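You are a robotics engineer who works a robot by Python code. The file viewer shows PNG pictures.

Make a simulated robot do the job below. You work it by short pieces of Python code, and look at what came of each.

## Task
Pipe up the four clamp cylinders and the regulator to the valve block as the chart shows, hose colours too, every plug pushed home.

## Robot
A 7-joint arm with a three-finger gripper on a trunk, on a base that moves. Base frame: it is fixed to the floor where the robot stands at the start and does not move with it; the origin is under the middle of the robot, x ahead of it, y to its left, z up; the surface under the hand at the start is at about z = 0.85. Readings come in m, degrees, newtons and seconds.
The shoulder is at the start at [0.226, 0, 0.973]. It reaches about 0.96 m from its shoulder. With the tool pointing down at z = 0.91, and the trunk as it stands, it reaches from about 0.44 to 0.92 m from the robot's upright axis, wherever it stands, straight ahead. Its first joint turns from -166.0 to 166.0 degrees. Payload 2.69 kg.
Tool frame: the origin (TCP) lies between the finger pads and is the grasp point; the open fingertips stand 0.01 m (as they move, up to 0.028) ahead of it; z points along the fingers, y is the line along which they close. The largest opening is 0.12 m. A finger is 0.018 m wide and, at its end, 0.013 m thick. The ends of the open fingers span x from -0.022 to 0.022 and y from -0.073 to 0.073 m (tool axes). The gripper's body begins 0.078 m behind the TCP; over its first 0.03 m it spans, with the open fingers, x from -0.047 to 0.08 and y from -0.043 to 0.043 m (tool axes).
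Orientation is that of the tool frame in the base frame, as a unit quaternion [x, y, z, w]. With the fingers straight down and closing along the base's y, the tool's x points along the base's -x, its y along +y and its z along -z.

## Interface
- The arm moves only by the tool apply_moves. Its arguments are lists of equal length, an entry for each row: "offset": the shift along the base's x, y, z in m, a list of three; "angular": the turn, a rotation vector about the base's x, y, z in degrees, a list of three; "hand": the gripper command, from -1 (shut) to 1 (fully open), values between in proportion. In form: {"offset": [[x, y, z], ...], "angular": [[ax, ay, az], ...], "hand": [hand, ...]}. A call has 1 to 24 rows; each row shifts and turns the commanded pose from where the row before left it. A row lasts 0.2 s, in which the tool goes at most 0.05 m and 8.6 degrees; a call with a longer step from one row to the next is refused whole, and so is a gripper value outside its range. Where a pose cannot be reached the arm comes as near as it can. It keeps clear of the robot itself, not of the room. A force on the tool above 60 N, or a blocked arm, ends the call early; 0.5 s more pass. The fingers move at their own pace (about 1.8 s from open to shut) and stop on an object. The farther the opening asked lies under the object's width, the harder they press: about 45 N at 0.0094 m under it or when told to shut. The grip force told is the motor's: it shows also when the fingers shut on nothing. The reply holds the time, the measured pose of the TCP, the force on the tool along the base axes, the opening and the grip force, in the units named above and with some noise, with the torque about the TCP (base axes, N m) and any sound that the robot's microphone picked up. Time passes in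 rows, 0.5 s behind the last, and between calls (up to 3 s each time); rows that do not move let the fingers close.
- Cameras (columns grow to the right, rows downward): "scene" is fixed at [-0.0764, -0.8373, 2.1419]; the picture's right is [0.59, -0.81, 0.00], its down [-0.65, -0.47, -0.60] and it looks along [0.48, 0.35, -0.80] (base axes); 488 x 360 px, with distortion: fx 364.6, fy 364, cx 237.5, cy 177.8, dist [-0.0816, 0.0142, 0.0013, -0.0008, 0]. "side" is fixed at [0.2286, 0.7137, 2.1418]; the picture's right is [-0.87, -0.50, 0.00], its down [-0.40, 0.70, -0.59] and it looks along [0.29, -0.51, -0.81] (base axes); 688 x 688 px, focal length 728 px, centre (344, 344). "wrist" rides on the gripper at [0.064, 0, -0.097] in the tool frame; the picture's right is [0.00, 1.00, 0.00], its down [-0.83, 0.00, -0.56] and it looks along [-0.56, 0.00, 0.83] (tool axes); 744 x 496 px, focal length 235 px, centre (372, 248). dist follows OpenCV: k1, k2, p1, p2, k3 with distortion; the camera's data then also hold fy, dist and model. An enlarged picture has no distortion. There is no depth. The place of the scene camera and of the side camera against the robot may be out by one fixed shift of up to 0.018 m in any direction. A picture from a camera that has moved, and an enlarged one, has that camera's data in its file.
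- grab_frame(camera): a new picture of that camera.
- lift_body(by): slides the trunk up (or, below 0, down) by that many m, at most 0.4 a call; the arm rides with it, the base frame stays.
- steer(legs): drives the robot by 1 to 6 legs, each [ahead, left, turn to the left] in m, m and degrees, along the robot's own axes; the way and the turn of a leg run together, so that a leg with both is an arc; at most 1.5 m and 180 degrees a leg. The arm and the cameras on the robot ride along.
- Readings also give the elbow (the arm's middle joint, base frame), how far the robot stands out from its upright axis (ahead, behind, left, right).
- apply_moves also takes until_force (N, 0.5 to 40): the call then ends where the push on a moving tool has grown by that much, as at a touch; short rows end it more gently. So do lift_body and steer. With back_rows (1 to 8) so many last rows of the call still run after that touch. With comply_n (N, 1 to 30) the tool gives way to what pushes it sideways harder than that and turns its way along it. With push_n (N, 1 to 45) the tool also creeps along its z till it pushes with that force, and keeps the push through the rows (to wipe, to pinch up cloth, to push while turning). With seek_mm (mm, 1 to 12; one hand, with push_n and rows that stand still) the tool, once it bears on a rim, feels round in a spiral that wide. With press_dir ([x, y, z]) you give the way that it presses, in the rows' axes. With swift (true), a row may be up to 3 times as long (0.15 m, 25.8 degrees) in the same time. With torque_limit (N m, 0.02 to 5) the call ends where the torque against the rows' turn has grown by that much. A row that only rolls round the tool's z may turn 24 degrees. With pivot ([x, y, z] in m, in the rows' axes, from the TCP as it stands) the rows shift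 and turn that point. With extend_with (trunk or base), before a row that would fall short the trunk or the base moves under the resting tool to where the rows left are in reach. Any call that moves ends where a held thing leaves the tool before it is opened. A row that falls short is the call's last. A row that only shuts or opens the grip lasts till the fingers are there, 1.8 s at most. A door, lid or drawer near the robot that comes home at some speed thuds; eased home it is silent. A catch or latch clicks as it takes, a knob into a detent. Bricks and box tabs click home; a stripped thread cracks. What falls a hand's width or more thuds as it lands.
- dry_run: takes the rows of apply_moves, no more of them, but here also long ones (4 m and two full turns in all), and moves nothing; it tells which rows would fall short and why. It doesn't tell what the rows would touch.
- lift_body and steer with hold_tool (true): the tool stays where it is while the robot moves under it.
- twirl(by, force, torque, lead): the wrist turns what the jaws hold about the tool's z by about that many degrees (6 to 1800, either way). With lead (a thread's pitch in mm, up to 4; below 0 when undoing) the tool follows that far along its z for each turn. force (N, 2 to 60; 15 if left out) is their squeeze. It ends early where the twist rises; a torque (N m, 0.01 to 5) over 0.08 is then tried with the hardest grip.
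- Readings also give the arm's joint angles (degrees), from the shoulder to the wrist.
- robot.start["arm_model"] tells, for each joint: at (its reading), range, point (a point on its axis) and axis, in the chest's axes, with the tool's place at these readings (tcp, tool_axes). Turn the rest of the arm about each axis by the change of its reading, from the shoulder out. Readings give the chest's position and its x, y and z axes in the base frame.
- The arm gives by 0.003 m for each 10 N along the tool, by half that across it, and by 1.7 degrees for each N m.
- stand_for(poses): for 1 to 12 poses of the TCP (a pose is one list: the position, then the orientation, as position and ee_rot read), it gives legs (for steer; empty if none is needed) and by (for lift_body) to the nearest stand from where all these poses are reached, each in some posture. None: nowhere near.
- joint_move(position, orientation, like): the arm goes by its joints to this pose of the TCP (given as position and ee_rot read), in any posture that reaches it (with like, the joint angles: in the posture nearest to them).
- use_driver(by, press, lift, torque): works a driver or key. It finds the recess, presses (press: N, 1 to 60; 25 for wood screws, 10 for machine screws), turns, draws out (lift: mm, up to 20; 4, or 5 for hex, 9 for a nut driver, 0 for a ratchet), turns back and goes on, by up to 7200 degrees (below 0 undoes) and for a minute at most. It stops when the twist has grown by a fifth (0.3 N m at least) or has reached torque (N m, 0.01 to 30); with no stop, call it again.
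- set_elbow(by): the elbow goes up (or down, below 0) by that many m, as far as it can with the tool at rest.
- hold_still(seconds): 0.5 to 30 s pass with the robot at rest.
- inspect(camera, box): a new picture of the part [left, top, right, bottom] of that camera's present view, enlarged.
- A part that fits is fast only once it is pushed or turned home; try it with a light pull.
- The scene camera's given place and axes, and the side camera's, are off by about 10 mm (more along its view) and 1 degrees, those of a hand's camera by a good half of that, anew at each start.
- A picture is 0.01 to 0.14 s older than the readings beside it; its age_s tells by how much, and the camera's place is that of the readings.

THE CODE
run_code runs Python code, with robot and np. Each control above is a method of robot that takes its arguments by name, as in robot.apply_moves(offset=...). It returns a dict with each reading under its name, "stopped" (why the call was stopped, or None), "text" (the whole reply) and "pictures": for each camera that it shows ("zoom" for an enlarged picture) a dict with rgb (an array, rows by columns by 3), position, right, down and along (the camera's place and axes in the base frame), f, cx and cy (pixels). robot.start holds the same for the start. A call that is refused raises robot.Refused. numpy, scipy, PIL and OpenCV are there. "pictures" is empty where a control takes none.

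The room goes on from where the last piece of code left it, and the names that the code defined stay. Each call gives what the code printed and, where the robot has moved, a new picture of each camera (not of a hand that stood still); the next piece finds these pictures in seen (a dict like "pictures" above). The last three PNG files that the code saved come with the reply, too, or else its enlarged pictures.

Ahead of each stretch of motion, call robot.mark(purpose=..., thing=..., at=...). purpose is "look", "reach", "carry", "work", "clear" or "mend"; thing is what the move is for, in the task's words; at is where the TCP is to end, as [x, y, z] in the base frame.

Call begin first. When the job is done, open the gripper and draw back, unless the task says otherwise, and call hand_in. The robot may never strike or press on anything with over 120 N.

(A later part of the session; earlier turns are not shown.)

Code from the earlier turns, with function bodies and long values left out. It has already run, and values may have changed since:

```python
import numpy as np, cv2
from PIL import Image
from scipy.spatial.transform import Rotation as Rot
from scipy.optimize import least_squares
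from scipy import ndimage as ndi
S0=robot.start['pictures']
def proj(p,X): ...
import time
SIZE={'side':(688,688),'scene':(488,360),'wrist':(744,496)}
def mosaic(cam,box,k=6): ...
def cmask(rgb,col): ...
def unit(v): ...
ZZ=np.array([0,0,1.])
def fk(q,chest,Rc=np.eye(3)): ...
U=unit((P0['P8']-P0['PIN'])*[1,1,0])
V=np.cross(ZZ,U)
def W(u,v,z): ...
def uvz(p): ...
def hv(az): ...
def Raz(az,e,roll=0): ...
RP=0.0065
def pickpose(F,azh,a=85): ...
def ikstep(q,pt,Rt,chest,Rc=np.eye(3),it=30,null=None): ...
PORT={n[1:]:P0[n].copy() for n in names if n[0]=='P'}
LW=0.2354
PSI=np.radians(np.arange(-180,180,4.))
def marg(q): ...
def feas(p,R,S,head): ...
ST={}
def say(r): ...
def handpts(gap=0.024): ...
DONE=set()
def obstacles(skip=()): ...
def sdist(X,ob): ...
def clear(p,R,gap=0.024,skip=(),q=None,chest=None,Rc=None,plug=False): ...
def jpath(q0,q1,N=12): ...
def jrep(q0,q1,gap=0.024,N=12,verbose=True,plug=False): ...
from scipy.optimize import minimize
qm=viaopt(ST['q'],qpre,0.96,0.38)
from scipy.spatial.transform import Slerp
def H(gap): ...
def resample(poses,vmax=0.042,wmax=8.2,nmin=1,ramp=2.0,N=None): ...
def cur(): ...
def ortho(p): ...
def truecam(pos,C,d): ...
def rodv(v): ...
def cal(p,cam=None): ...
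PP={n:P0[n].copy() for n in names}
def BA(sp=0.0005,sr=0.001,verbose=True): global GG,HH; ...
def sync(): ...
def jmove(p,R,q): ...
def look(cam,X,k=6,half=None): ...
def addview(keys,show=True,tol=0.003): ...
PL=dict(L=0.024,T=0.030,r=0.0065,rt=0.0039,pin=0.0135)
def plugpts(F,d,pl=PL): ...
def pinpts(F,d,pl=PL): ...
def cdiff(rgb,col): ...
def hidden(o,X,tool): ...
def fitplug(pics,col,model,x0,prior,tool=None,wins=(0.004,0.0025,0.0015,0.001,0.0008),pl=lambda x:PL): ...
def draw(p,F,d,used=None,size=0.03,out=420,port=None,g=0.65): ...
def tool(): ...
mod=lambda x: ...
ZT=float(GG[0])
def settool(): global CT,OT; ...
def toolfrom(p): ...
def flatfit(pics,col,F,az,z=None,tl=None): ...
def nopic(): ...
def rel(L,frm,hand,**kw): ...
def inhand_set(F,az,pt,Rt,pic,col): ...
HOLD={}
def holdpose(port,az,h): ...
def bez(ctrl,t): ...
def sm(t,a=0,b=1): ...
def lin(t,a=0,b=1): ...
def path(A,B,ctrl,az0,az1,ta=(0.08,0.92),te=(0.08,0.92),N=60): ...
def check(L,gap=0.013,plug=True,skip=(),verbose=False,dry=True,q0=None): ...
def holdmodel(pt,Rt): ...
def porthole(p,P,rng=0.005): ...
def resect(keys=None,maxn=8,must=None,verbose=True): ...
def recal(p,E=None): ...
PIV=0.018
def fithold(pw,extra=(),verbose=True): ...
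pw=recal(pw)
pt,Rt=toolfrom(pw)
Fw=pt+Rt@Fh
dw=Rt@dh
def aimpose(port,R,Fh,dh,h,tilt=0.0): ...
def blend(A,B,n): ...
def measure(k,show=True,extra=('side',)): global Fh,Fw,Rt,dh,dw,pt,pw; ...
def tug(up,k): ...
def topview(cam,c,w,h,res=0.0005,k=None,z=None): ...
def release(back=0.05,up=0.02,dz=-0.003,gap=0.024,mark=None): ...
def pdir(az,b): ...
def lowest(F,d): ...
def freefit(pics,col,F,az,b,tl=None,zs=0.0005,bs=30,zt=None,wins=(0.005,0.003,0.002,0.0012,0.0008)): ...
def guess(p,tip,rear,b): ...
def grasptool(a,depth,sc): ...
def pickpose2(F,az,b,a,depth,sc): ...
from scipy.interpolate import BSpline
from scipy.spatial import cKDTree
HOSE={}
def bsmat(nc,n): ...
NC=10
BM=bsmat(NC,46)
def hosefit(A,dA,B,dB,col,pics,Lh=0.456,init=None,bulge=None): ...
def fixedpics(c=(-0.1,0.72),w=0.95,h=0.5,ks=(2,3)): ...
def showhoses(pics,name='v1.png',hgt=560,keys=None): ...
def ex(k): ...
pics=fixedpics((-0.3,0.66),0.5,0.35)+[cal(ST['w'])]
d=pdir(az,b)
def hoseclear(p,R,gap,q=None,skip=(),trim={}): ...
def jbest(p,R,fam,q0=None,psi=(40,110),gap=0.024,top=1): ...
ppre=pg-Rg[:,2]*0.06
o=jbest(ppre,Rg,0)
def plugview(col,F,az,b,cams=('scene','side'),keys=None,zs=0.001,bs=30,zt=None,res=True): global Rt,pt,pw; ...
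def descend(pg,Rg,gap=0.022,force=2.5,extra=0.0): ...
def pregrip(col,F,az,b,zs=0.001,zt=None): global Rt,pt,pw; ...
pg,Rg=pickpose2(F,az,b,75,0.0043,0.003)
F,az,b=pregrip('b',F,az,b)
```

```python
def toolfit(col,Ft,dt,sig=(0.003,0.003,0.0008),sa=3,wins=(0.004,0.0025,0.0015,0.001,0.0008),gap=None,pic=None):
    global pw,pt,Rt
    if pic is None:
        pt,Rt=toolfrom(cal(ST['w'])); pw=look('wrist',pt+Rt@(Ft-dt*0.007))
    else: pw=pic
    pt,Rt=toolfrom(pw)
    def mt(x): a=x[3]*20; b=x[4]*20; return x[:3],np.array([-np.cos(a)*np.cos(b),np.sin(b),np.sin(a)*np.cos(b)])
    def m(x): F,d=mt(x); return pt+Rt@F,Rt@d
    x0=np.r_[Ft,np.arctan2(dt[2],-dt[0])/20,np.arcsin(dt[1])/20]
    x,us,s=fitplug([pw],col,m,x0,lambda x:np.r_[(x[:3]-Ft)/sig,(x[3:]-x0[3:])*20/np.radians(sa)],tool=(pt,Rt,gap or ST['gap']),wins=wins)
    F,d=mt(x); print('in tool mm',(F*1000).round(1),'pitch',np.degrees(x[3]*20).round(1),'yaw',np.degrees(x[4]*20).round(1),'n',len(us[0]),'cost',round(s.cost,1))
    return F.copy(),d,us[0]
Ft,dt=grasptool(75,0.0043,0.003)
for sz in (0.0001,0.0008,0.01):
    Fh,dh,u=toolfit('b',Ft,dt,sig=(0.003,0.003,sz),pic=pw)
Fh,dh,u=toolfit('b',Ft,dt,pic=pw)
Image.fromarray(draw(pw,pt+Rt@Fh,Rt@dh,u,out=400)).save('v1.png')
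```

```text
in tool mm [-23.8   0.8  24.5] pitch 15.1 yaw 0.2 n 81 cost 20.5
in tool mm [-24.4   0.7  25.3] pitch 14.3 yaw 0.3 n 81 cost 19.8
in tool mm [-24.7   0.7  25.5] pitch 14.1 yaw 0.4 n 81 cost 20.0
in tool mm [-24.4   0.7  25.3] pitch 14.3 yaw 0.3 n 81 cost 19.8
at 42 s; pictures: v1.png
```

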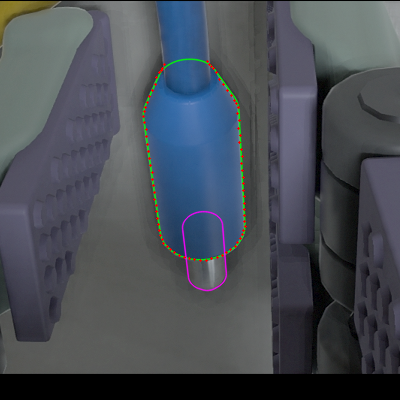

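```python
def grip(col,Fh,dh,dz=0.0):
    r=say(robot.apply_moves(offset=[[0,0,dz],[0,0,0]],angular=[[0,0,0]]*2,hand=[H(0.017),-1])); sync()
    G=Fh-dh*PIV; G[1]=0.0; d=unit(dh*[1,0,1])
    F2,d2,u=toolfit(col,G+d*PIV,d,sig=(0.0008,0.0008,0.0002),sa=3,wins=(0.002,0.0015,0.001,0.0008),gap=0.0131)
    HOLD.update(F=F2,d=d2,col=col,ref=pw); Image.fromarray(draw(pw,pt+Rt@F2,Rt@d2,u,out=360)).save('v1.png'); return r
grip('b',Fh,dh)
def hover(k,az,h=0.010,tilt=0): return aimpose(PORT[k],Raz(az,np.degrees(np.arcsin(HOLD['d'][2]))),HOLD['F'],HOLD['d'],h,tilt)
A=cur(); B=hover('BR',-72)
L=resample(path(A,B,[A[0]+ZZ*0.10,W(-0.42,0.80,1.03),W(-0.22,0.87,1.03),B[0]+ZZ*0.06],-37,-72,ta=(0.15,0.9),te=(0.08,0.85)),vmax=0.035)
ok=check(L,verbose=True)
for e_ in (0,):
    print(clear(B[0]-ZZ*0.0235,B[1],0.013,['BR']))
```

```text
t 43.6 uvz [-0.4855  0.5571  0.8841] az/e/roll [-37.   85.3  -0.5] F [-1.3 -0.2  0. ] gap 0.0129 grip 38.8 q [-63  95  79 118  81  93  -1] S [-0.341  0.151  1.027] stop: None ['mean force: [0.33, -0.14, 0.33]', "joints allow a turn about the tool's z of: [170.0, -180.0]"]
in tool mm [-24.9  -0.2  25.3] pitch 12.1 yaw -1.3 n 45 cost 10.7
rows 19 dp 112 margin 19 end q [-2 71 52 55 66 58 59] psi 92 132
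0 [-0.485  0.558  0.893] [-37.  85.] [-63  95  77 118  80  94  -1]
1 [-0.482  0.568  0.916] [-37.  85.] [-61  97  75 115  78  96  -1]
2 [-0.473  0.591  0.941] [-37.  82.] [-58  99  74 111  76  94  -1]
3 [-0.46   0.617  0.959] [-38.  78.] [-56 100  73 108  75  91   1]
4 [-0.445  0.645  0.973] [-39.  74.] [-53 101  73 104  74  88   3]
5 [-0.427  0.672  0.985] [-41.  70.] [-51 101  73 101  73  84   5]
6 [-0.407  0.699  0.994] [-43.  65.] [-48 102  73  98  73  79   8]
7 [-0.385  0.725  1.002] [-45.  60.] [-44  99  72  95  74  78  10]
8 [-0.361  0.75   1.008] [-48.  55.] [-41  96  70  92  76  75  12]
9 [-0.336  0.773  1.013] [-50.  49.] [-37  93  68  89  77  73  15]
10 [-0.309  0.795  1.017] [-53.  44.] [-33  89  66  86  78  70  18]
11 [-0.281  0.816  1.019] [-56.  39.] [-29  86  65  83  78  67  22]
12 [-0.252  0.834  1.02 ] [-58.  33.] [-25  83  62  79  78  64  27]
13 [-0.221  0.851  1.02 ] [-62.  27.] [-20  80  60  75  76  61  32]
14 [-0.19   0.865  1.017] [-65.  22.] [-16  77  58  70  73  59  39]
15 [-0.158  0.878  1.011] [-68.  16.] [-10  75  55  65  70  58  47]
16 [-0.127  0.887  0.998] [-71.  12.] [-4 73 51 58 67 59 55]
17 [-0.112  0.891  0.978] [-72.  12.] [-2 72 51 56 66 58 58]
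18 [-0.111  0.891  0.969] [-72.  12.] [-2 71 52 55 66 58 59]
{'fing': (26, 'pBR', 18), 'box': (28, 'pAR', 18), 'pin': (9, 'pBR', 18), 'elb': (17, 'table', 18)}
every row is in reach
{'fing': (16, 'blk6'), 'body': (21, 'pAR'), 'box': (12, 'pAR'), 'cam': (58, 'chart'), 'neck': (42, 'pAF'), 'wrist': (43, 'knob')}
at 44 s; pictures: scene, wrist, side, v1.png
```

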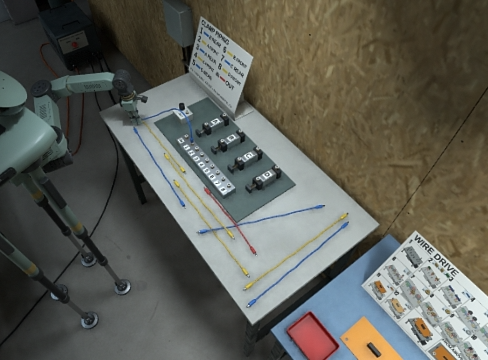

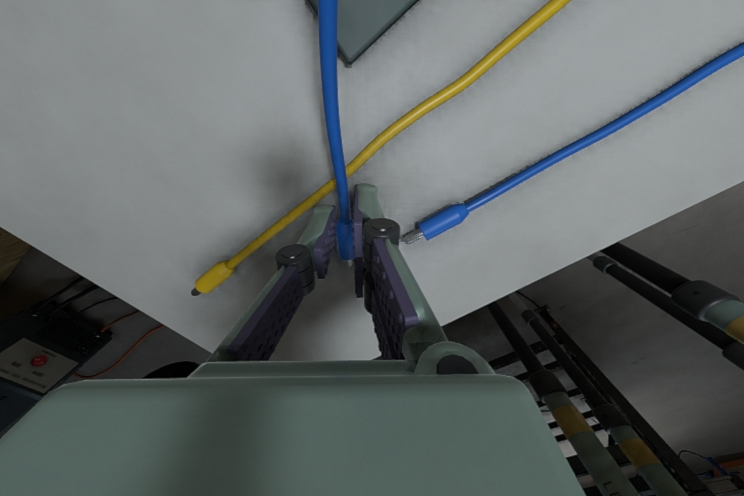

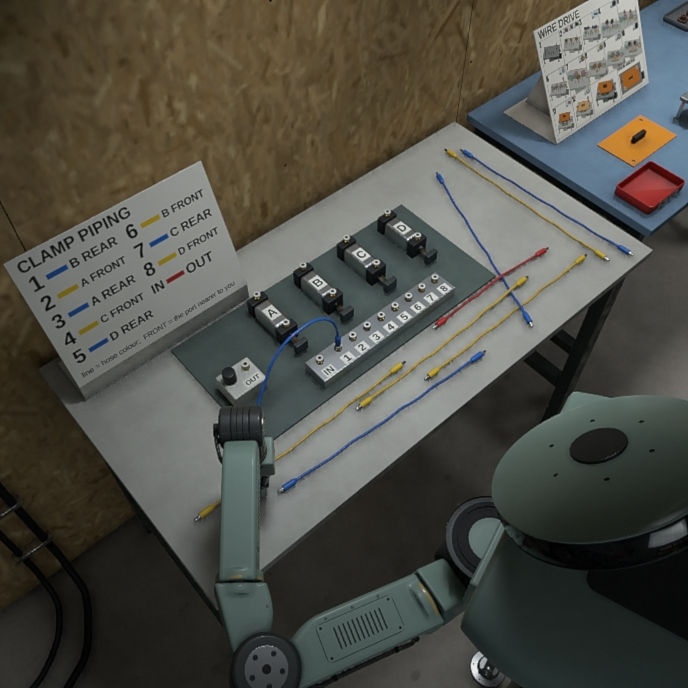

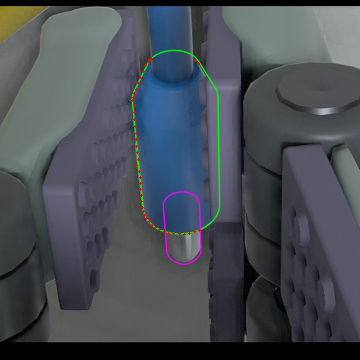

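```python
def predict(L,q0=None):
    q=ST['q'].copy() if q0 is None else np.array(q0,float); out=[]
    p0,R0=fk(q,ST['chest'],ST['Rc'])[:2]
    for p,R in L:
        for pp,RR in blend((p0,R0),(p,R),2): q,e=ikstep(q,pp,RR,ST['chest'],ST['Rc'],8)
        p0,R0=p,R; out.append(q.copy())
    return np.array(out)
# check the predictor on the two long moves made so far
qa=np.array([-35.0,121.0,73.3,116.7,55.2,89.3,93.9]); Lo=[(p+ZZ*0.015*i/12,R) for i,(q,p,R) in enumerate(jpath(qa,qm,12))][1:]
print(predict(Lo,qa)[-1].round(),'was [-61 102 82 141 35 27 13]')
qb=np.array([-10,102,81,126,-104,-85,-6.]); Ao=fk(qb,ST['chest'],ST['Rc'])[:2]; Bo=(W(-0.1754,0.6587,0.9547),Raz(-5,5))
print(predict(resample(path(Ao,Bo,[Ao[0]+ZZ*0.10,Bo[0]+ZZ*0.07-V*0.04],88,-5,ta=(0.05,0.8))),qb)[-1].round(),'was [-20 106 107 140 -4 -93 68]')
Q=predict(L+[(B[0]-ZZ*0.0235,B[1])])
for q in Q[[4,8,12,16,18,19]]: print(q.round(),uvz(fk(q,ST['chest'],ST['Rc'])[2][3]).round(3))
print(clear(B[0]-ZZ*0.0235,B[1],0.013,['BR'],Q[-1]))
```

```text
[-62. 109.  83. 141.  21.  24.  26.] was [-61 102 82 141 35 27 13]
[-15. 117. 113. 140.  -9. -91.  55.] was [-20 106 107 140 -4 -93 68]
[-52.  98.  70. 104.  77.  91.   2.] [-0.664  0.301  1.089]
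[-40.  93.  67.  92.  79.  78.  11.] [-0.627  0.37   1.058]
[-25.  83.  63.  79.  77.  64.  27.] [-0.564  0.434  1.001]
[-5. 73. 53. 58. 66. 58. 56.] [-0.452  0.485  0.944]
[-3. 72. 53. 55. 65. 57. 59.] [-0.438  0.486  0.933]
[-3. 70. 53. 55. 65. 57. 61.] [-0.436  0.483  0.921]
{'fing': (16, 'blk6'), 'body': (21, 'pAR'), 'box': (12, 'pAR'), 'cam': (58, 'chart'), 'neck': (42, 'pAF'), 'wrist': (43, 'knob'), 'fore': (14, 'knob'), 'elb': (7, 'table')}
at 44 s; pictures: none, as the robot has not moved
```

```python
B=hover('BR',-72,h=0.022)
m,q=feas(B[0],B[1],ST['S'],ST['head'])
for ps in (60,72,84,96):
    i=np.argmin(np.abs(np.degrees(PSI)-ps)); print(ps,q[0,i].round(),round(m[0,i]),uvz(fk(q[0,i],ST['chest'],ST['Rc'])[2][3]).round(3))
qe=q[0,np.argmin(np.abs(np.degrees(PSI)-76))]
for n in (3,9):
    print('from row',n); jrep(Q[n]+[0,-3,0,0,0,0,0],qe,0.013,8,plug=True)
```

```text
60 [ -5. 104. 117.  55. -23.  46.  95.] 20 [-0.453  0.487  1.097]
72 [ -7.  99. 106.  55.  -7.  44.  88.] 25 [-0.465  0.488  1.071]
84 [-8. 93. 95. 55.  9. 44. 80.] 31 [-0.471  0.488  1.043]
96 [-8. 87. 85. 55. 25. 46. 72.] 37 [-0.471  0.488  1.015]
from row 3
[-0.456  0.616  0.946] z [ 0.17  0.15 -0.97] x [0.59 0.78 0.22] 0.0 pin (60, 'table')
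[-0.398  0.641  0.939] z [ 0.37  0.07 -0.93] x [0.68 0.66 0.32] 0.021 pin (44, 'plate')
[-0.342  0.666  0.939] z [ 0.54  0.01 -0.84] x [0.69 0.56 0.45] 0.036 fing (33, 'blk17')
[-0.291  0.694  0.944] z [ 0.68 -0.02 -0.73] x [0.65 0.47 0.6 ] 0.045 fing (41, 'blk17')
[-0.244  0.727  0.952] z [ 0.79 -0.02 -0.61] x [0.56 0.4  0.72] 0.048 pin (21, 'blk0')
[-0.202  0.764  0.96 ] z [ 0.87  0.02 -0.49] x [0.45 0.33 0.83] 0.044 pin (22, 'blk4')
[-0.166  0.805  0.968] z [ 0.92  0.09 -0.38] x [0.34 0.26 0.9 ] 0.034 pin (45, 'blk5')
[-0.136  0.848  0.975] z [ 0.94  0.19 -0.28] x [0.25 0.18 0.95] 0.019 pin (33, 'blk7')
[-0.111  0.891  0.981] z [ 0.93  0.3  -0.21] x [0.19 0.09 0.98] 0.0 pin (22, 'pBR')
dev 0.048 worst (21, 'pin', 'blk0') zmin 0.939
from row 9
[-0.335  0.773  0.994] z [ 0.53  0.39 -0.75] x [0.55 0.51 0.66] 0.0 pin (34, 'pOUT')
[-0.289  0.775  0.981] z [ 0.65  0.29 -0.71] x [0.57 0.44 0.7 ] 0.023 pin (53, 'blk17')
[-0.248  0.779  0.973] z [ 0.74  0.2  -0.65] x [0.55 0.37 0.75] 0.039 pin (24, 'pAF')
[-0.212  0.786  0.97 ] z [ 0.81  0.15 -0.57] x [0.5  0.32 0.8 ] 0.049 pin (11, 'pAF')
[-0.182  0.799  0.969] z [ 0.86  0.12 -0.49] x [0.44 0.28 0.85] 0.052 pin (34, 'blk1')
[-0.157  0.816  0.97 ] z [ 0.9   0.13 -0.41] x [0.37 0.24 0.9 ] 0.048 pin (39, 'blk5')
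[-0.137  0.837  0.973] z [ 0.93  0.16 -0.33] x [0.3  0.19 0.93] 0.037 pin (31, 'blk7')
[-0.122  0.863  0.976] z [ 0.94  0.22 -0.27] x [0.24 0.14 0.96] 0.021 pin (29, 'pBR')
[-0.111  0.891  0.981] z [ 0.93  0.3  -0.21] x [0.19 0.09 0.98] 0.0 pin (22, 'pBR')
dev 0.052 worst (11, 'pin', 'pAF') zmin 0.969
at 44 s; pictures: none, as the robot has not moved
```

```python
A=cur(); Mid=(W(-0.235,0.868,1.02),Raz(-64,30))
L=resample(path(A,Mid,[A[0]+ZZ*0.10,W(-0.44,0.76,1.03),W(-0.33,0.85,1.03)],-37,-64,ta=(0.15,1),te=(0.08,1)),vmax=0.036)
Q=predict(L); print(Q[-1].round(),uvz(fk(Q[-1],ST['chest'],ST['Rc'])[2][3]).round(3))
jrep(Q[-1]+[0,-4,0,0,0,0,0],qe,0.013,8,plug=True)
robot.mark(purpose='carry',thing='blue hose plug to B rear',at=(B[0]-ZZ*0.035).tolist())
if check(L):
    rel(L,A,-1); print(uvz(ST['r']['elbow']).round(3))
    Fh,dh,u=toolfit('b',HOLD['F'],HOLD['d'],sig=(0.0008,0.0005,0.001),sa=8,wins=(0.002,0.0015,0.001,0.0008),gap=0.0131)
    Image.fromarray(draw(pw,pt+Rt@Fh,Rt@dh,u,out=360)).save('v1.png')
```

```text
[-17.  83.  60.  66.  72.  66.  40.] [-0.526  0.461  1.003]
[-0.234  0.867  0.984] z [ 0.8   0.35 -0.49] x [0.41 0.27 0.87] 0.0 pin (30, 'pAR')
[-0.201  0.859  0.982] z [ 0.84  0.29 -0.45] x [0.4  0.22 0.89] 0.014 pin (39, 'blk3')
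[-0.173  0.853  0.981] z [ 0.88  0.24 -0.41] x [0.38 0.18 0.91] 0.025 pin (56, 'blk3')
[-0.151  0.85   0.98 ] z [ 0.91  0.2  -0.37] x [0.35 0.16 0.93] 0.032 pin (46, 'blk7')
[-0.134  0.851  0.98 ] z [ 0.92  0.19 -0.33] x [0.31 0.14 0.94] 0.035 pin (37, 'blk7')
[-0.121  0.856  0.98 ] z [ 0.94  0.19 -0.3 ] x [0.28 0.12 0.95] 0.033 pin (36, 'blk7')
[-0.113  0.864  0.98 ] z [ 0.94  0.21 -0.26] x [0.24 0.11 0.96] 0.026 pin (29, 'pBR')
[-0.11   0.876  0.98 ] z [ 0.94  0.25 -0.23] x [0.21 0.1  0.97] 0.015 pin (22, 'pBR')
[-0.111  0.891  0.981] z [ 0.93  0.3  -0.21] x [0.19 0.09 0.98] 0.0 pin (22, 'pBR')
dev 0.035 worst (22, 'pin', 'pBR') zmin 0.98
rows 16 dp 70 margin 20 end q [-17  83  59  66  73  66  40] psi 92 120
{}
every row is in reach
t 47.3 uvz [-0.233   0.8696  1.0183] az/e/roll [-63.8  30.1   0.1] F [-0.8  0.8 -0.1] gap 0.0129 grip 44.7 q [-18  84  61  66  72  65  40] S [-0.341  0.151  1.027] stop: None ["joints allow a turn about the tool's z of: [130.0, -250.0]"]
[-0.524  0.46   1.006]
in tool mm [-25.   -0.4  25.6] pitch 13.4 yaw -1.3 n 39 cost 8.7
at 47 s; pictures: scene, wrist, side, v1.png
```

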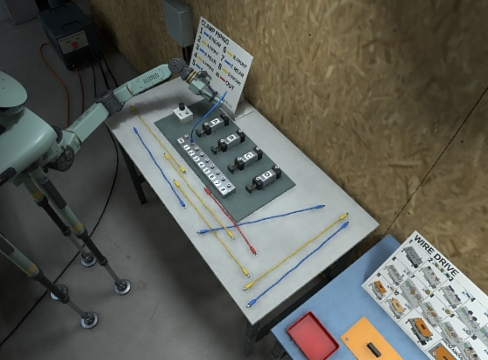

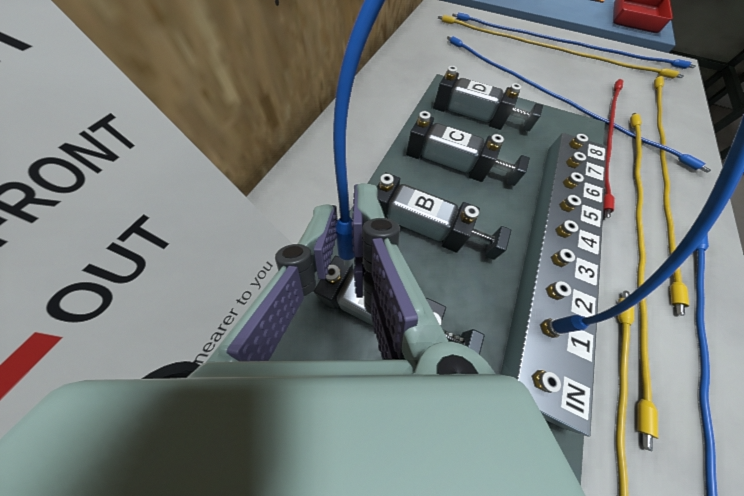

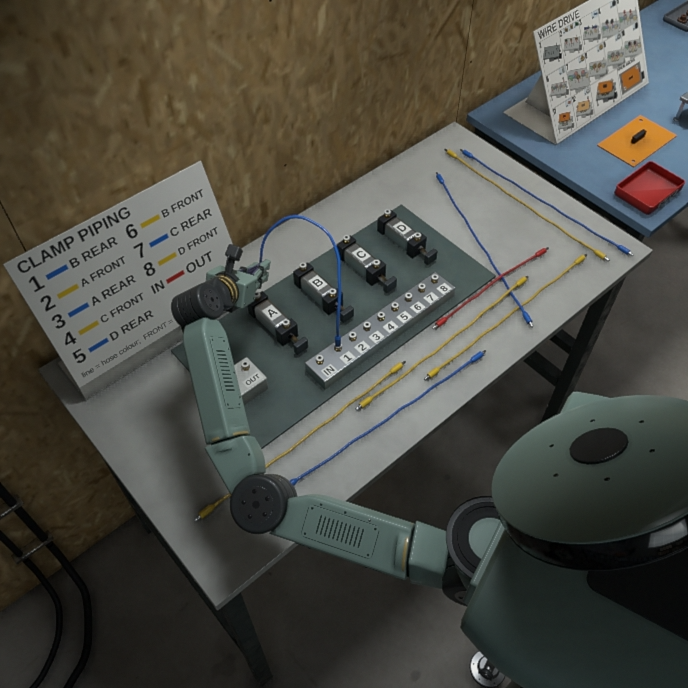

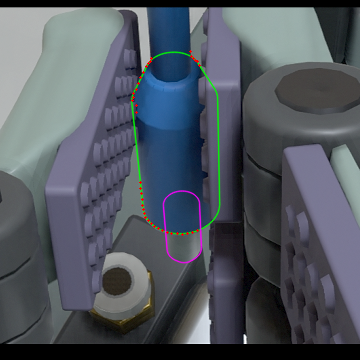

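```python
def qat(P,fam,ps):
    m,q=feas(P[0],P[1],ST['S'],ST['head']); i=np.argmin(np.abs(np.degrees(PSI)-ps)); return q[fam,i],m[fam,i]
HOLD.update(F=(HOLD['F']+Fh)/2,d=unit(HOLD['d']+dh))
B=hover('BR',-72,h=0.013); qe,m=qat(B,0,84); print(qe.round(),m)
jrep(ST['q'],qe,0.013,8,plug=True)
jmove(B[0],B[1],qe)
measure('BR',extra=('side','scene'))
```

```text
[-8. 93. 95. 55. 10. 44. 80.] 31.421597096460772
[-0.233  0.869  1.019] z [ 0.78  0.38 -0.5 ] x [0.45 0.22 0.87] 0.0 fing (45, 'chart')
[-0.205  0.865  1.012] z [ 0.82  0.33 -0.47] x [0.43 0.19 0.88] 0.01 fing (53, 'chart')
[-0.181  0.862  1.006] z [ 0.86  0.28 -0.43] x [0.4  0.16 0.9 ] 0.017 fing (59, 'chart')
[-0.161  0.86   1.   ] z [ 0.88  0.25 -0.39] x [0.37 0.14 0.92] 0.022 body (59, 'chart')
[-0.144  0.862  0.994] z [ 0.91  0.24 -0.35] x [0.33 0.12 0.94] 0.024 pin (51, 'pBR')
[-0.131  0.865  0.989] z [ 0.92  0.23 -0.31] x [0.29 0.11 0.95] 0.023 pin (38, 'pBR')
[-0.121  0.871  0.984] z [ 0.93  0.24 -0.28] x [0.26 0.1  0.96] 0.019 pin (27, 'pBR')
[-0.114  0.88   0.978] z [ 0.93  0.26 -0.25] x [0.23 0.1  0.97] 0.011 pin (18, 'pBR')
[-0.111  0.891  0.973] z [ 0.93  0.3  -0.22] x [0.2  0.09 0.98] 0.0 pin (13, 'pBR')
dev 0.024 worst (13, 'pin', 'pBR') zmin 0.973
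t 49.2 uvz [-0.1103  0.8917  0.9721] az/e/roll [-72.1  12.8   1.4] F [-0.3 -0.6  0.2] gap 0.0129 grip 44.6 q [-8 88 87 55 23 46 74] S [-0.339  0.151  1.029] stop: None []
  miss mm [ 0.8  0.6 -0.5] deg [-0.15  0.05 -0.07]
resect ['BR', 'BF', '4', 'CR', 'CF', '5', '6', '7'] E [ 0.1 -0.2  0.2 -0.5 -1.1  0.3] res 0.6
slip mm [-0.11 -0.11 -0.01] pitch 13.6 yaw -1.4
tool [-0.1107  0.8913  0.9723] [-71.8  12.9   1.4] tip-port [ 0.6  0.5 12.6] face-port [ 0.4  0.5 25.8] dir [ 0.01   0.005 -1.   ]
at 49 s; pictures: scene, wrist, side, v1.png
```

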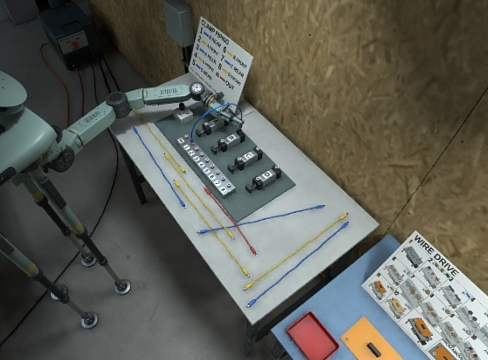

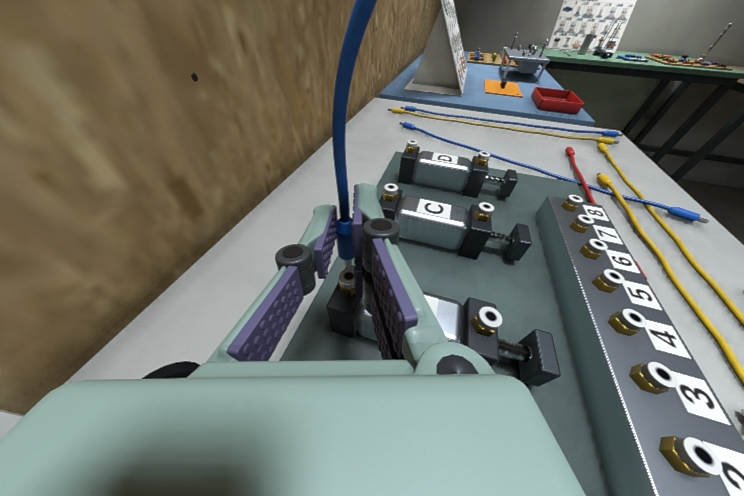

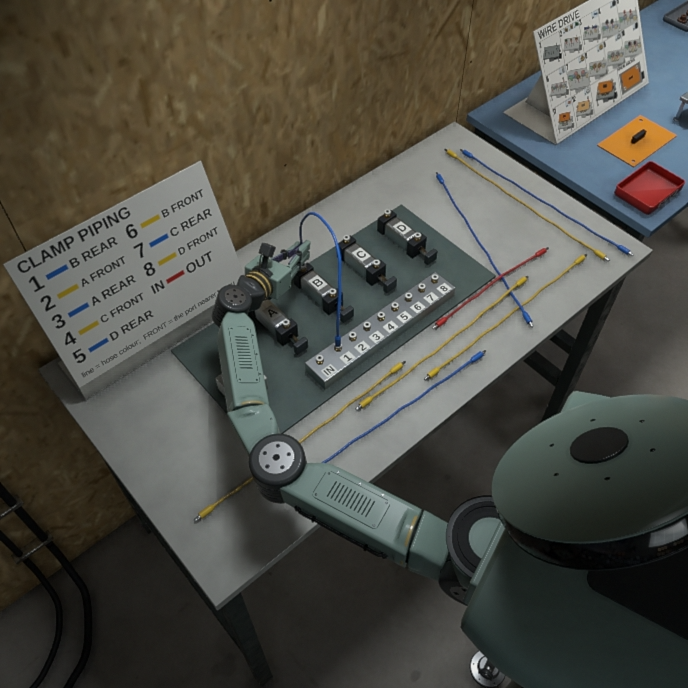

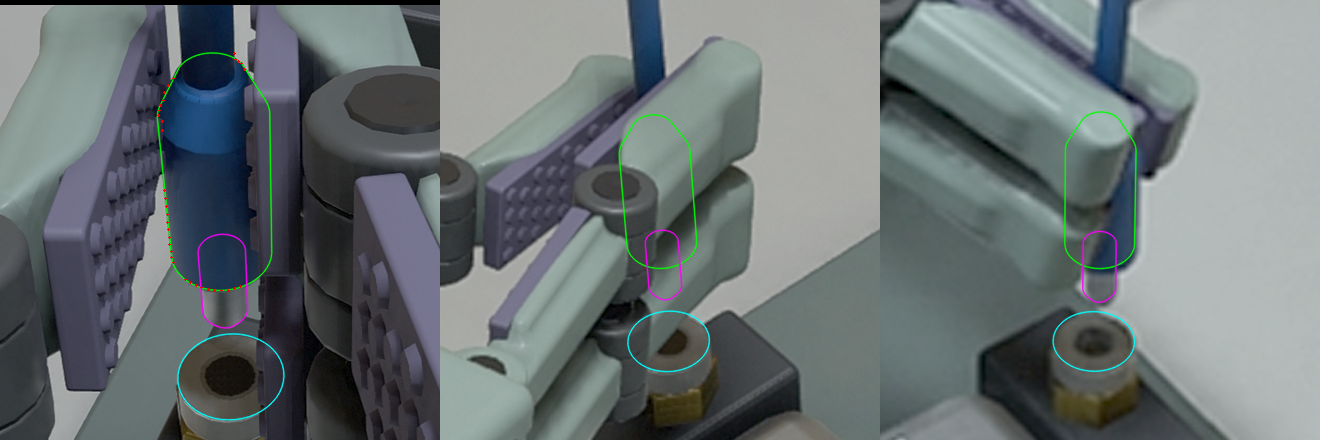

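```python
def enter(k,tilt=0.0,stop=0.005,force=5):
    B=aimpose(PORT[k],Rt,Fh,dh,0.0,tilt); h0=(Fw+dw*PL['pin']-PORT[k])[2]
    home=aimpose(PORT[k],Rt,Fh,dh,-PL['pin'],tilt); robot.mark(purpose='work',thing='push plug home in '+NAME(k),at=home[0].tolist())
    hs=list(np.linspace(h0,0.003,max(2,int(np.ceil((h0-0.003)/0.004)))+1)[1:])+list(np.linspace(0.003,stop-PL['pin'],7)[1:])
    n=len(hs)-6; sl=Slerp([0,1],Rot.from_matrix([Rt,B[1]])); tip0=Fw+dw*PL['pin']; T=Fh+dh*PL['pin']; L=[]
    for i,h in enumerate(hs):
        t=min(1,(i+1)/n); R=sl(t).as_matrix(); tip=tip0+(PORT[k]-tip0)*t; tip[2]=PORT[k][2]+h; L.append((tip-R@T,R))
    c=clear(home[0],home[1],0.013,[k]); print({a:b for a,b in c.items() if b[0]<15})
    return rel(L,(pt,Rt),-1,until_force=force)
def NAME(k): return {'IN':'port IN','OUT':'regulator OUT'}.get(k,'port '+k if k.isdigit() else k[0]+(' front' if k[-1]=='F' else ' rear'))
def press(face,over=0.007,pull=0.0022,lat=np.zeros(3),force=28):
    n=int(np.ceil((face+over)/0.0014)); offs=[-ZZ*(face+over)/n+(lat/3 if i<3 else 0) for i in range(n)]+[ZZ*0]+[ZZ*(over+pull)/3]*3+[ZZ*0]*2
    r=say(robot.apply_moves(offset=[o.tolist() for o in offs],angular=[[0,0,0]]*len(offs),hand=[-1]*len(offs),until_force=force)); sync(); return r
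r=enter('BR')
if not r['stopped']:
    press(0.005)
measure('BR',extra=('side','scene'))
```

```text
{'box': (13, 'pAR')}
t 51.6 uvz [-0.1114  0.8912  0.9542] az/e/roll [-72.   13.3   1.2] F [ 0.9 -0.1  2.1] gap 0.0129 grip 44.7 q [-9 86 87 56 24 45 74] S [-0.339  0.151  1.029] stop: None ["joints allow a turn about the tool's z of: [110.0, -280.0]"]
t 54.8 uvz [-0.11    0.8905  0.9487] az/e/roll [-71.9  13.7   1.2] F [-0.7  1.  -5. ] gap 0.0129 grip 44.4 q [-8 86 87 55 24 45 74] S [-0.339  0.151  1.029] stop: None ['mean force: [0.17, -0.4, -3.62]', "joints allow a turn about the tool's z of: [110.0, -280.0]", 'heard: snap']
weak BR 0.0; resect ['BF', '3', '4', 'CR', 'CF', '5', '6'] E [-1.   0.7  0.2 -0.4 -0.5 -0.4] res 0.3
slip mm [-0.13 -0.06 -0.01] pitch 13.6 yaw -1.8
tool [-0.1112  0.8908  0.9478] [-71.9  13.7   1.3] tip-port [ -0.6  -0.1 -12.2] face-port [-0.6 -0.2  1. ] dir [-0.005  0.006 -1.   ]
at 55 s; pictures: scene, wrist, side, v1.png
```

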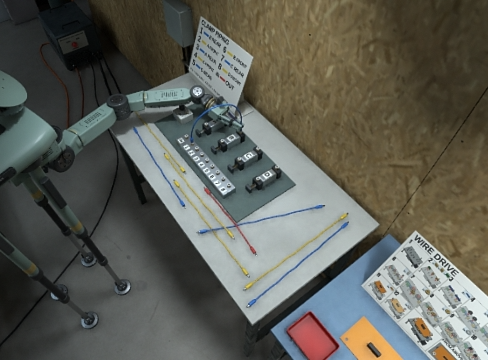

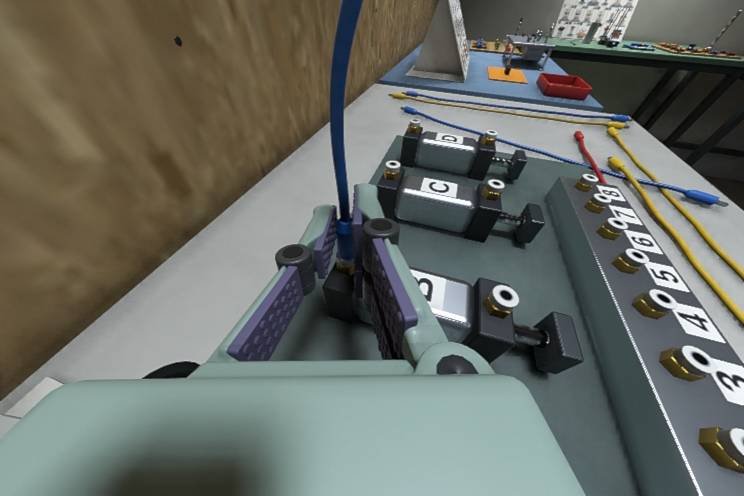

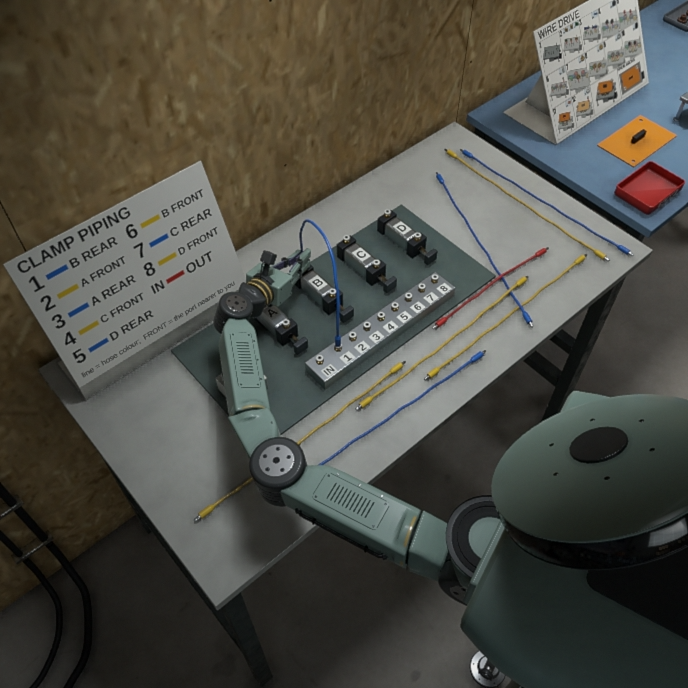

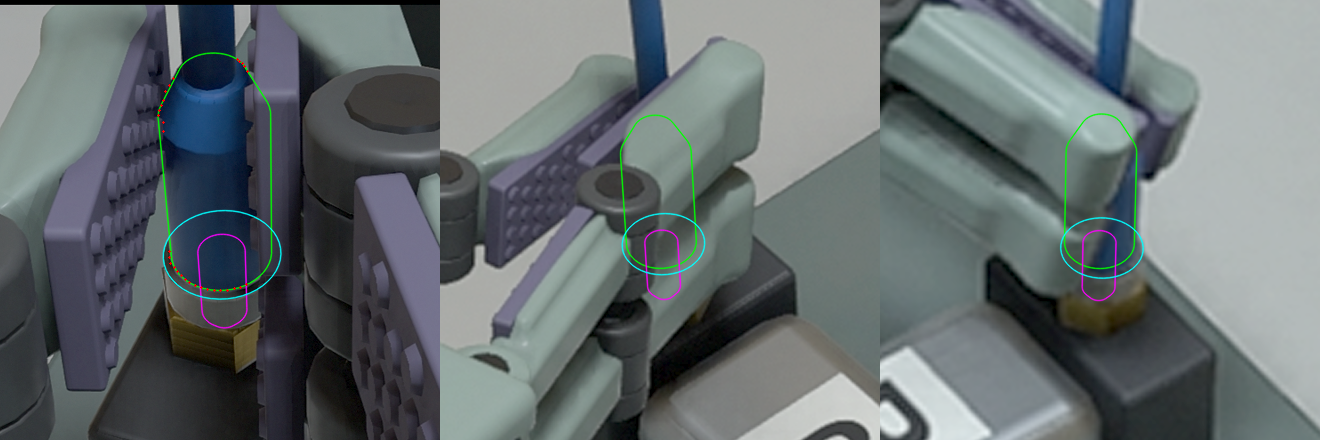

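```python
DONE.add('BR')
pics=fixedpics((-0.12,0.78),0.3,0.32)+[cal(ST['w'])]
HOSE['1']=hosefit(*ex('1'),*ex('BR'),'b',pics); print(uvz(HOSE['1'][::5]).round(3).tolist()); showhoses(pics,hgt=380)
Fy=np.r_[(PP['GY1R']-hv(90)*0.0145)[:2],ZT+RP]
pg,Rg=pickpose(Fy,90); ppre=pg+ZZ*0.05
def retreat(back=0.055,up=0.025,n=4):
    p,R=cur(); hz=unit(R[:,2]*[1,1,0]); return p-hz*back+ZZ*up,R
def trypath(L,gap=0.024,skipn=3,q0=None):
    Q=predict(L,q0); wc=(999,)
    for n,((p,R),q) in enumerate(zip(L,Q)):
        if n<skipn: continue
        c=clear(p,R,gap,(),q); k=min(c,key=lambda k:c[k][0]); wc=min(wc,(c[k][0],k,c[k][1],n),hoseclear(p,R,gap,q)+(n,))
    return Q,wc,round(marg(Q).min())
A=cur(); hz=unit(A[1][:,2]*[1,1,0])
for via,az_,e_ in [(W(-0.24,0.56,1.0),-75,25),(W(-0.2,0.52,0.99),-70,25),(W(-0.2,0.52,0.99),-60,15)]:
    Vp=(via,Raz(az_,e_)); L=resample(path(A,Vp,[A[0]-hz*0.14+ZZ*0.05,W(-0.33,0.68,1.04)],-72,az_,ta=(0.2,1),te=(0.2,1)))
    Q,wc,m=trypath(L); print(len(L),Q[-1].round(),wc,m); jbest(ppre,Rg,1,Q[-1],psi=(50,100))
```

```text
[[-0.173, 0.683, 0.933], [-0.168, 0.688, 0.983], [-0.157, 0.702, 1.031], [-0.141, 0.725, 1.073], [-0.124, 0.764, 1.1], [-0.111, 0.812, 1.106], [-0.101, 0.857, 1.087], [-0.094, 0.886, 1.046], [-0.091, 0.897, 0.996], [-0.093, 0.897, 0.946]]
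13 [-65. 104.  84. 129.  26.  35.  58.] (49, 'fing', 'pAF', 3) 18
(68, 7, np.float64(0.206), (0, 'fing', '1', 9)) [ -12  117   90  105 -118  -78   17]
14 [-67. 110.  85. 141.  26.  19.  52.] (49, 'fing', 'pAF', 3) 6
(68, 7, np.float64(0.186), (-3, 'fing', 'p1', 9)) [ -12  117   90  105 -118  -78   17]
14 [-70. 107.  90. 149.  26.   1.  55.] (49, 'fing', 'pAF', 3) -2
(76, 13, np.float64(0.179), (-6, 'fing', 'p1', 9)) [ -11  110   85  105 -112  -84   14]
at 55 s; pictures: v1.png
```

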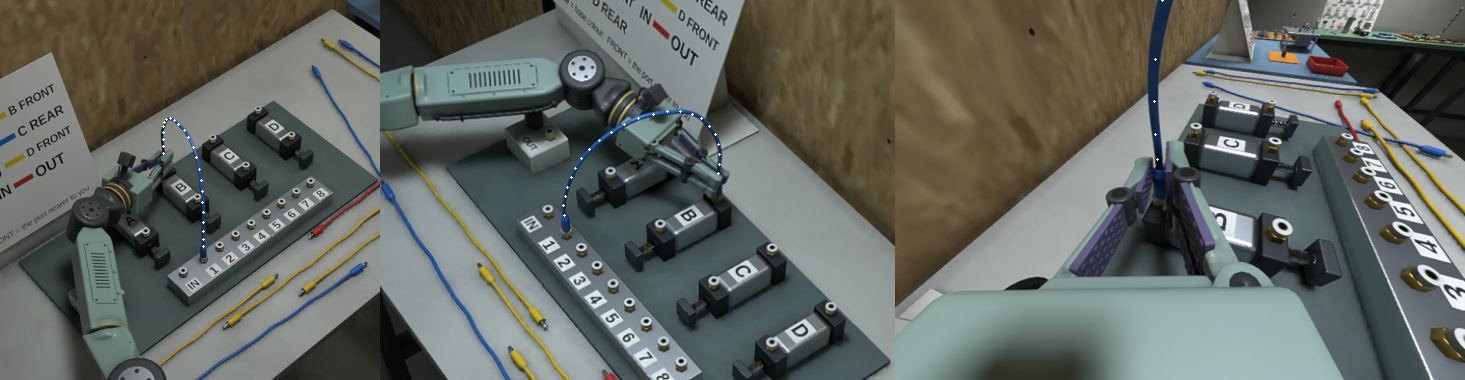

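```python
for via,az_,e_ in [(W(-0.22,0.53,0.99),-75,22),(W(-0.17,0.50,0.98),-75,22)]:
    Vp=(via,Raz(az_,e_)); L=resample(path(A,Vp,[A[0]-hz*0.14+ZZ*0.05,W(-0.33,0.66,1.04)],-72,az_,ta=(0.2,1),te=(0.2,1)))
    Q,wc,m=trypath(L); print(len(L),Q[-1].round(),wc,m)
    for du,dv,h in [(0,-0.04,0.05),(0.03,-0.04,0.05),(0.03,-0.06,0.06),(0.06,-0.03,0.05)]:
        print('  ',du,dv,h,end=' '); jbest(pg+U*du+V*dv+ZZ*h,Rg,1,Q[-1],psi=(64,92))
```

```text
13 [-67. 102.  86. 135.  26.  29.  58.] (50, 'fing', 'pAF', 3) 12
   0 -0.04 0.05 (68, 7, np.float64(0.191), (-1, 'fing', '1', 5)) [ -14  117   87  112 -118  -77   11]
   0.03 -0.04 0.05 (68, 7, np.float64(0.195), (-2, 'fing', '1', 6)) [  -9  117   88  109 -117  -78    9]
   0.03 -0.06 0.06 (68, 6, np.float64(0.194), (1, 'fing', '1', 6)) [ -10  118   86  112 -118  -78    7]
   0.06 -0.03 0.05 (64, 4, np.float64(0.195), (0, 'fing', '1', 5)) [  -3  120   93  104 -120  -76   10]
14 [-63. 107.  87. 143.  27.  17.  55.] (50, 'fing', 'p1', 6) 4
   0 -0.04 0.05 (76, 13, np.float64(0.184), (0, 'fing', '1', 8)) [ -13  111   83  112 -113  -84    8]
   0.03 -0.04 0.05 (68, 7, np.float64(0.177), (11, 'fing', '1', 7)) [  -9  117   88  109 -117  -78    9]
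   0.03 -0.06 0.06 (68, 6, np.float64(0.18), (22, 'fing', '1', 7)) [ -10  118   86  112 -118  -78    7]
   0.06 -0.03 0.05 (68, 7, np.float64(0.183), (6, 'fing', 'p3', 10)) [  -3  117   90  104 -117  -78    9]
at 55 s; pictures: none, as the robot has not moved
```

```python
HP=np.vstack(list(handpts(0.024).values()))[::7]
def fastclear(q,ob=None,kd=None):
    p,R,P,_,_=fk(q,ST['chest'],ST['Rc']); X=HP@R.T+p; t=np.linspace(0,1,8)[:,None]
    Y=np.vstack([P[5]+(P[3]-P[5])*t,P[3]+(P[1]-P[3])*t[1:5]]); rr=np.r_[0.049,[0.04]*4,[0.065]*7]
    c=min(sdist(X,ob).min(),(sdist(Y,ob).min(1)-rr).min())
    if kd is not None: c=min(c,kd.query(X)[0].min()-0.003,(kd.query(Y)[0]-rr).min()-0.003)
    return c,p
def viasearch(q0,q1,qi,free=(0,1,2,3,4,5,6),want=0.035,w=None):
    ob=obstacles(); kd=cKDTree(np.vstack(list(HOSE.values()))) if HOSE else None; free=list(free)
    def cost(x,det=False):
        qv=qi.copy(); qv[free]=x; P=[];C=[]
        for a,b in ((q0,qv),(qv,q1)):
            for t in np.linspace(0,1,8)[1:]: c,p=fastclear(a+(b-a)*t,ob,kd); P.append(p); C.append(c)
        P=np.array([fk(q0,ST['chest'],ST['Rc'])[0]]+P); C=np.array(C[:-1]); ln=np.linalg.norm(np.diff(P,axis=0),axis=1).sum()
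        if det: return qv,ln,C.min()
        return ln+10*np.maximum(0,want-C).sum()+0.02*max(0,6-marg(qv))+3e-6*(((qv-q0)**2).sum()+((q1-qv)**2).sum())
    r=minimize(cost,qi[free],method='Powell',options=dict(maxfev=500,xtol=0.1,ftol=3e-3)); return cost(r.x,True)
t=time.time()
Rp=(A[0]-hz*0.13+ZZ*0.05-V*0.02,Raz(-70,16)); Lr=resample(path(A,Rp,[A[0]-hz*0.06+ZZ*0.01],-72,-70)); Q,wc,m=trypath(Lr,skipn=2); print(len(Lr),Q[-1].round(),wc)
qpre,m=qat((ppre,Rg),1,80); print(qpre.round(),m)
qv,ln,c=viasearch(Q[-1],qpre,np.array([-55,108,88,135,-85,-25,80.]),free=(0,1,2,3,4,6)); print(qv.round(),ln,c,time.time()-t)
jrep(Q[-1],qv,N=8); jrep(qv,qpre,N=6)
```

```text
6 [-30.  92.  87.  75.  25.  46.  69.] (45, 'fing', 'pAF', 2)
[ -11.  107.   83.  105. -110.  -87.   13.] 16.60705317217527
[ -53.   85.   82.  123. -140.  -25.   42.] 0.5593914072427048 0.03501591661383705 11.52554988861084
[-0.234  0.831  0.999] z [ 0.9   0.33 -0.28] x [0.26 0.09 0.96] 0.0 fing (56, 'pAF')
[-0.225  0.823  1.061] z [0.92 0.38 0.  ] x [-0.12  0.29  0.95] 0.06 box (84, 'knob')
[-0.237  0.823  1.105] z [0.86 0.47 0.2 ] x [-0.45  0.5   0.74] 0.103 fing (86, 'chart')
[-0.256  0.826  1.124] z [0.76 0.59 0.28] x [-0.65  0.65  0.39] 0.125 fing (85, 'chart')
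[-0.27   0.824  1.117] z [0.68 0.68 0.25] x [-0.7   0.71 -0.04] 0.122 fing (88, 'chart')
[-0.269  0.809  1.091] z [0.67 0.73 0.15] x [-0.61  0.65 -0.46] 0.097 cam (87, 'knob')
[-0.251  0.772  1.061] z [0.73 0.69 0.01] x [-0.42  0.46 -0.78] 0.059 cam (60, 'knob')
[-0.222  0.711  1.039] z [ 0.83  0.55 -0.09] x [-0.21  0.17 -0.96] 0.022 fing (61, 'p1')
[-0.192  0.63   1.037] z [ 0.94  0.34 -0.11] x [-0.05 -0.17 -0.98] 0.0 fing (48, 'p1')
dev 0.125 worst (48, 'fing', 'p1') zmin 0.999
[-0.192  0.63   1.037] z [ 0.94  0.34 -0.11] x [-0.05 -0.17 -0.98] 0.0 fing (48, 'p1')
[-0.152  0.609  1.001] z [ 0.94  0.17 -0.31] x [-0.28 -0.19 -0.94] 0.011 fing (43, 'p1')
[-0.127  0.591  0.968] z [ 0.86  0.03 -0.51] x [-0.5  -0.17 -0.85] 0.012 fing (50, 'blk0')
[-0.114  0.578  0.94 ] z [ 0.72 -0.07 -0.7 ] x [-0.7  -0.13 -0.71] 0.008 fing (44, 'blk0')
[-0.111  0.572  0.923] z [ 0.52 -0.1  -0.85] x [-0.85 -0.07 -0.52] 0.01 fing (35, 'table')
[-0.111  0.574  0.919] z [ 0.31 -0.08 -0.95] x [-0.95 -0.02 -0.31] 0.012 fing (34, 'table')
[-0.112  0.58   0.929] z [ 0.09 -0.   -1.  ] x [-1.   -0.   -0.09] 0.0 fing (36, 'blk0')
dev 0.012 worst (34, 'fing', 'table') zmin 0.919
at 55 s; pictures: none, as the robot has not moved
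```

```python
def jposes(q0,q1,N=12): return [(p,R) for q,p,R in jpath(q0,q1,N)]
def smooth(poses,k=2):
    P=np.array([p for p,R in poses]); Rs=[R for p,R in poses]
    for _ in range(k):
        P[1:-1]=0.25*P[:-2]+0.5*P[1:-1]+0.25*P[2:]
        Rs=[Rs[0]]+[Rot.from_matrix([Rs[i-1],Rs[i],Rs[i],Rs[i+1]]).mean().as_matrix() for i in range(1,len(Rs)-1)]+[Rs[-1]]
    return list(zip(P,Rs))
qv,ln,c=viasearch(Q[-1],qpre,np.array([-66,105,95,135,-90,24,100.]),free=(0,1,2,3,6),want=0.04); print(qv.round(),ln,c)
jrep(Q[-1],qv,N=6); jrep(qv,qpre,N=8)
L=resample(smooth([A]+Lr+jposes(Q[-1],qv)[1:]),vmax=0.046); Q2,wc,m=trypath(L,skipn=2); print(len(L),Q2[-1].round(),wc,m)
o=jbest(ppre,Rg,1,Q2[-1],psi=(64,92))
```

```text
[-66. 118.  68. 134. -90.  24.  46.] 0.8607146419205528 0.0399909318659086
[-0.234  0.831  0.999] z [ 0.9   0.33 -0.28] x [0.26 0.09 0.96] 0.0 fing (56, 'pAF')
[-0.222  0.779  1.104] z [ 0.96  0.29 -0.05] x [-0.01  0.21  0.98] 0.046 fing (132, 'chart')
[-0.215  0.721  1.19 ] z [0.96 0.24 0.13] x [-0.22  0.38  0.9 ] 0.073 fing (191, 'chart')
[-0.208  0.664  1.249] z [0.94 0.22 0.26] x [-0.34  0.59  0.74] 0.082 elb (229, 'table')
[-0.196  0.614  1.281] z [0.92 0.24 0.32] x [-0.38  0.78  0.5 ] 0.073 elb (255, 'table')
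[-0.179  0.572  1.285] z [0.9  0.29 0.32] x [-0.36  0.91  0.2 ] 0.046 elb (265, 'table')
[-0.159  0.538  1.259] z [0.9  0.36 0.26] x [-0.34  0.93 -0.14] 0.0 elb (265, 'table')
dev 0.082 worst (56, 'fing', 'pAF') zmin 0.999
[-0.159  0.538  1.259] z [0.9  0.36 0.26] x [-0.34  0.93 -0.14] 0.0 elb (265, 'table')
[-0.145  0.584  1.224] z [0.88 0.46 0.1 ] x [-0.41  0.86 -0.31] 0.042 cam (226, 'p1')
[-0.131  0.62   1.181] z [ 0.85  0.52 -0.09] x [-0.5   0.74 -0.45] 0.073 cam (183, 'p1')
[-0.119  0.643  1.132] z [ 0.8   0.53 -0.29] x [-0.59  0.6  -0.54] 0.09 cam (143, 'p1')
[-0.108  0.652  1.08 ] z [ 0.72  0.49 -0.49] x [-0.69  0.44 -0.58] 0.093 cam (110, 'p1')
[-0.102  0.647  1.031] z [ 0.62  0.4  -0.68] x [-0.79  0.28 -0.55] 0.083 fing (76, 'p1')
[-0.1    0.632  0.987] z [ 0.47  0.28 -0.83] x [-0.88  0.15 -0.45] 0.062 fing (52, 'p1')
[-0.104  0.608  0.952] z [ 0.3   0.14 -0.94] x [-0.96  0.05 -0.29] 0.033 fing (33, 'blk0')
[-0.112  0.58   0.929] z [ 0.09 -0.   -1.  ] x [-1.   -0.   -0.09] 0.0 fing (36, 'blk0')
dev 0.093 worst (33, 'fing', 'blk0') zmin 0.929
19 [-56.  98.  61. 134. -36.   3.   1.] (48, 'fing', 'pAF', 2) 13
(76, 13, np.float64(0.128), (8, 'fing', '1', 7)) [ -11  110   85  105 -112  -84   14]
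at 55 s; pictures: none, as the robot has not moved
```

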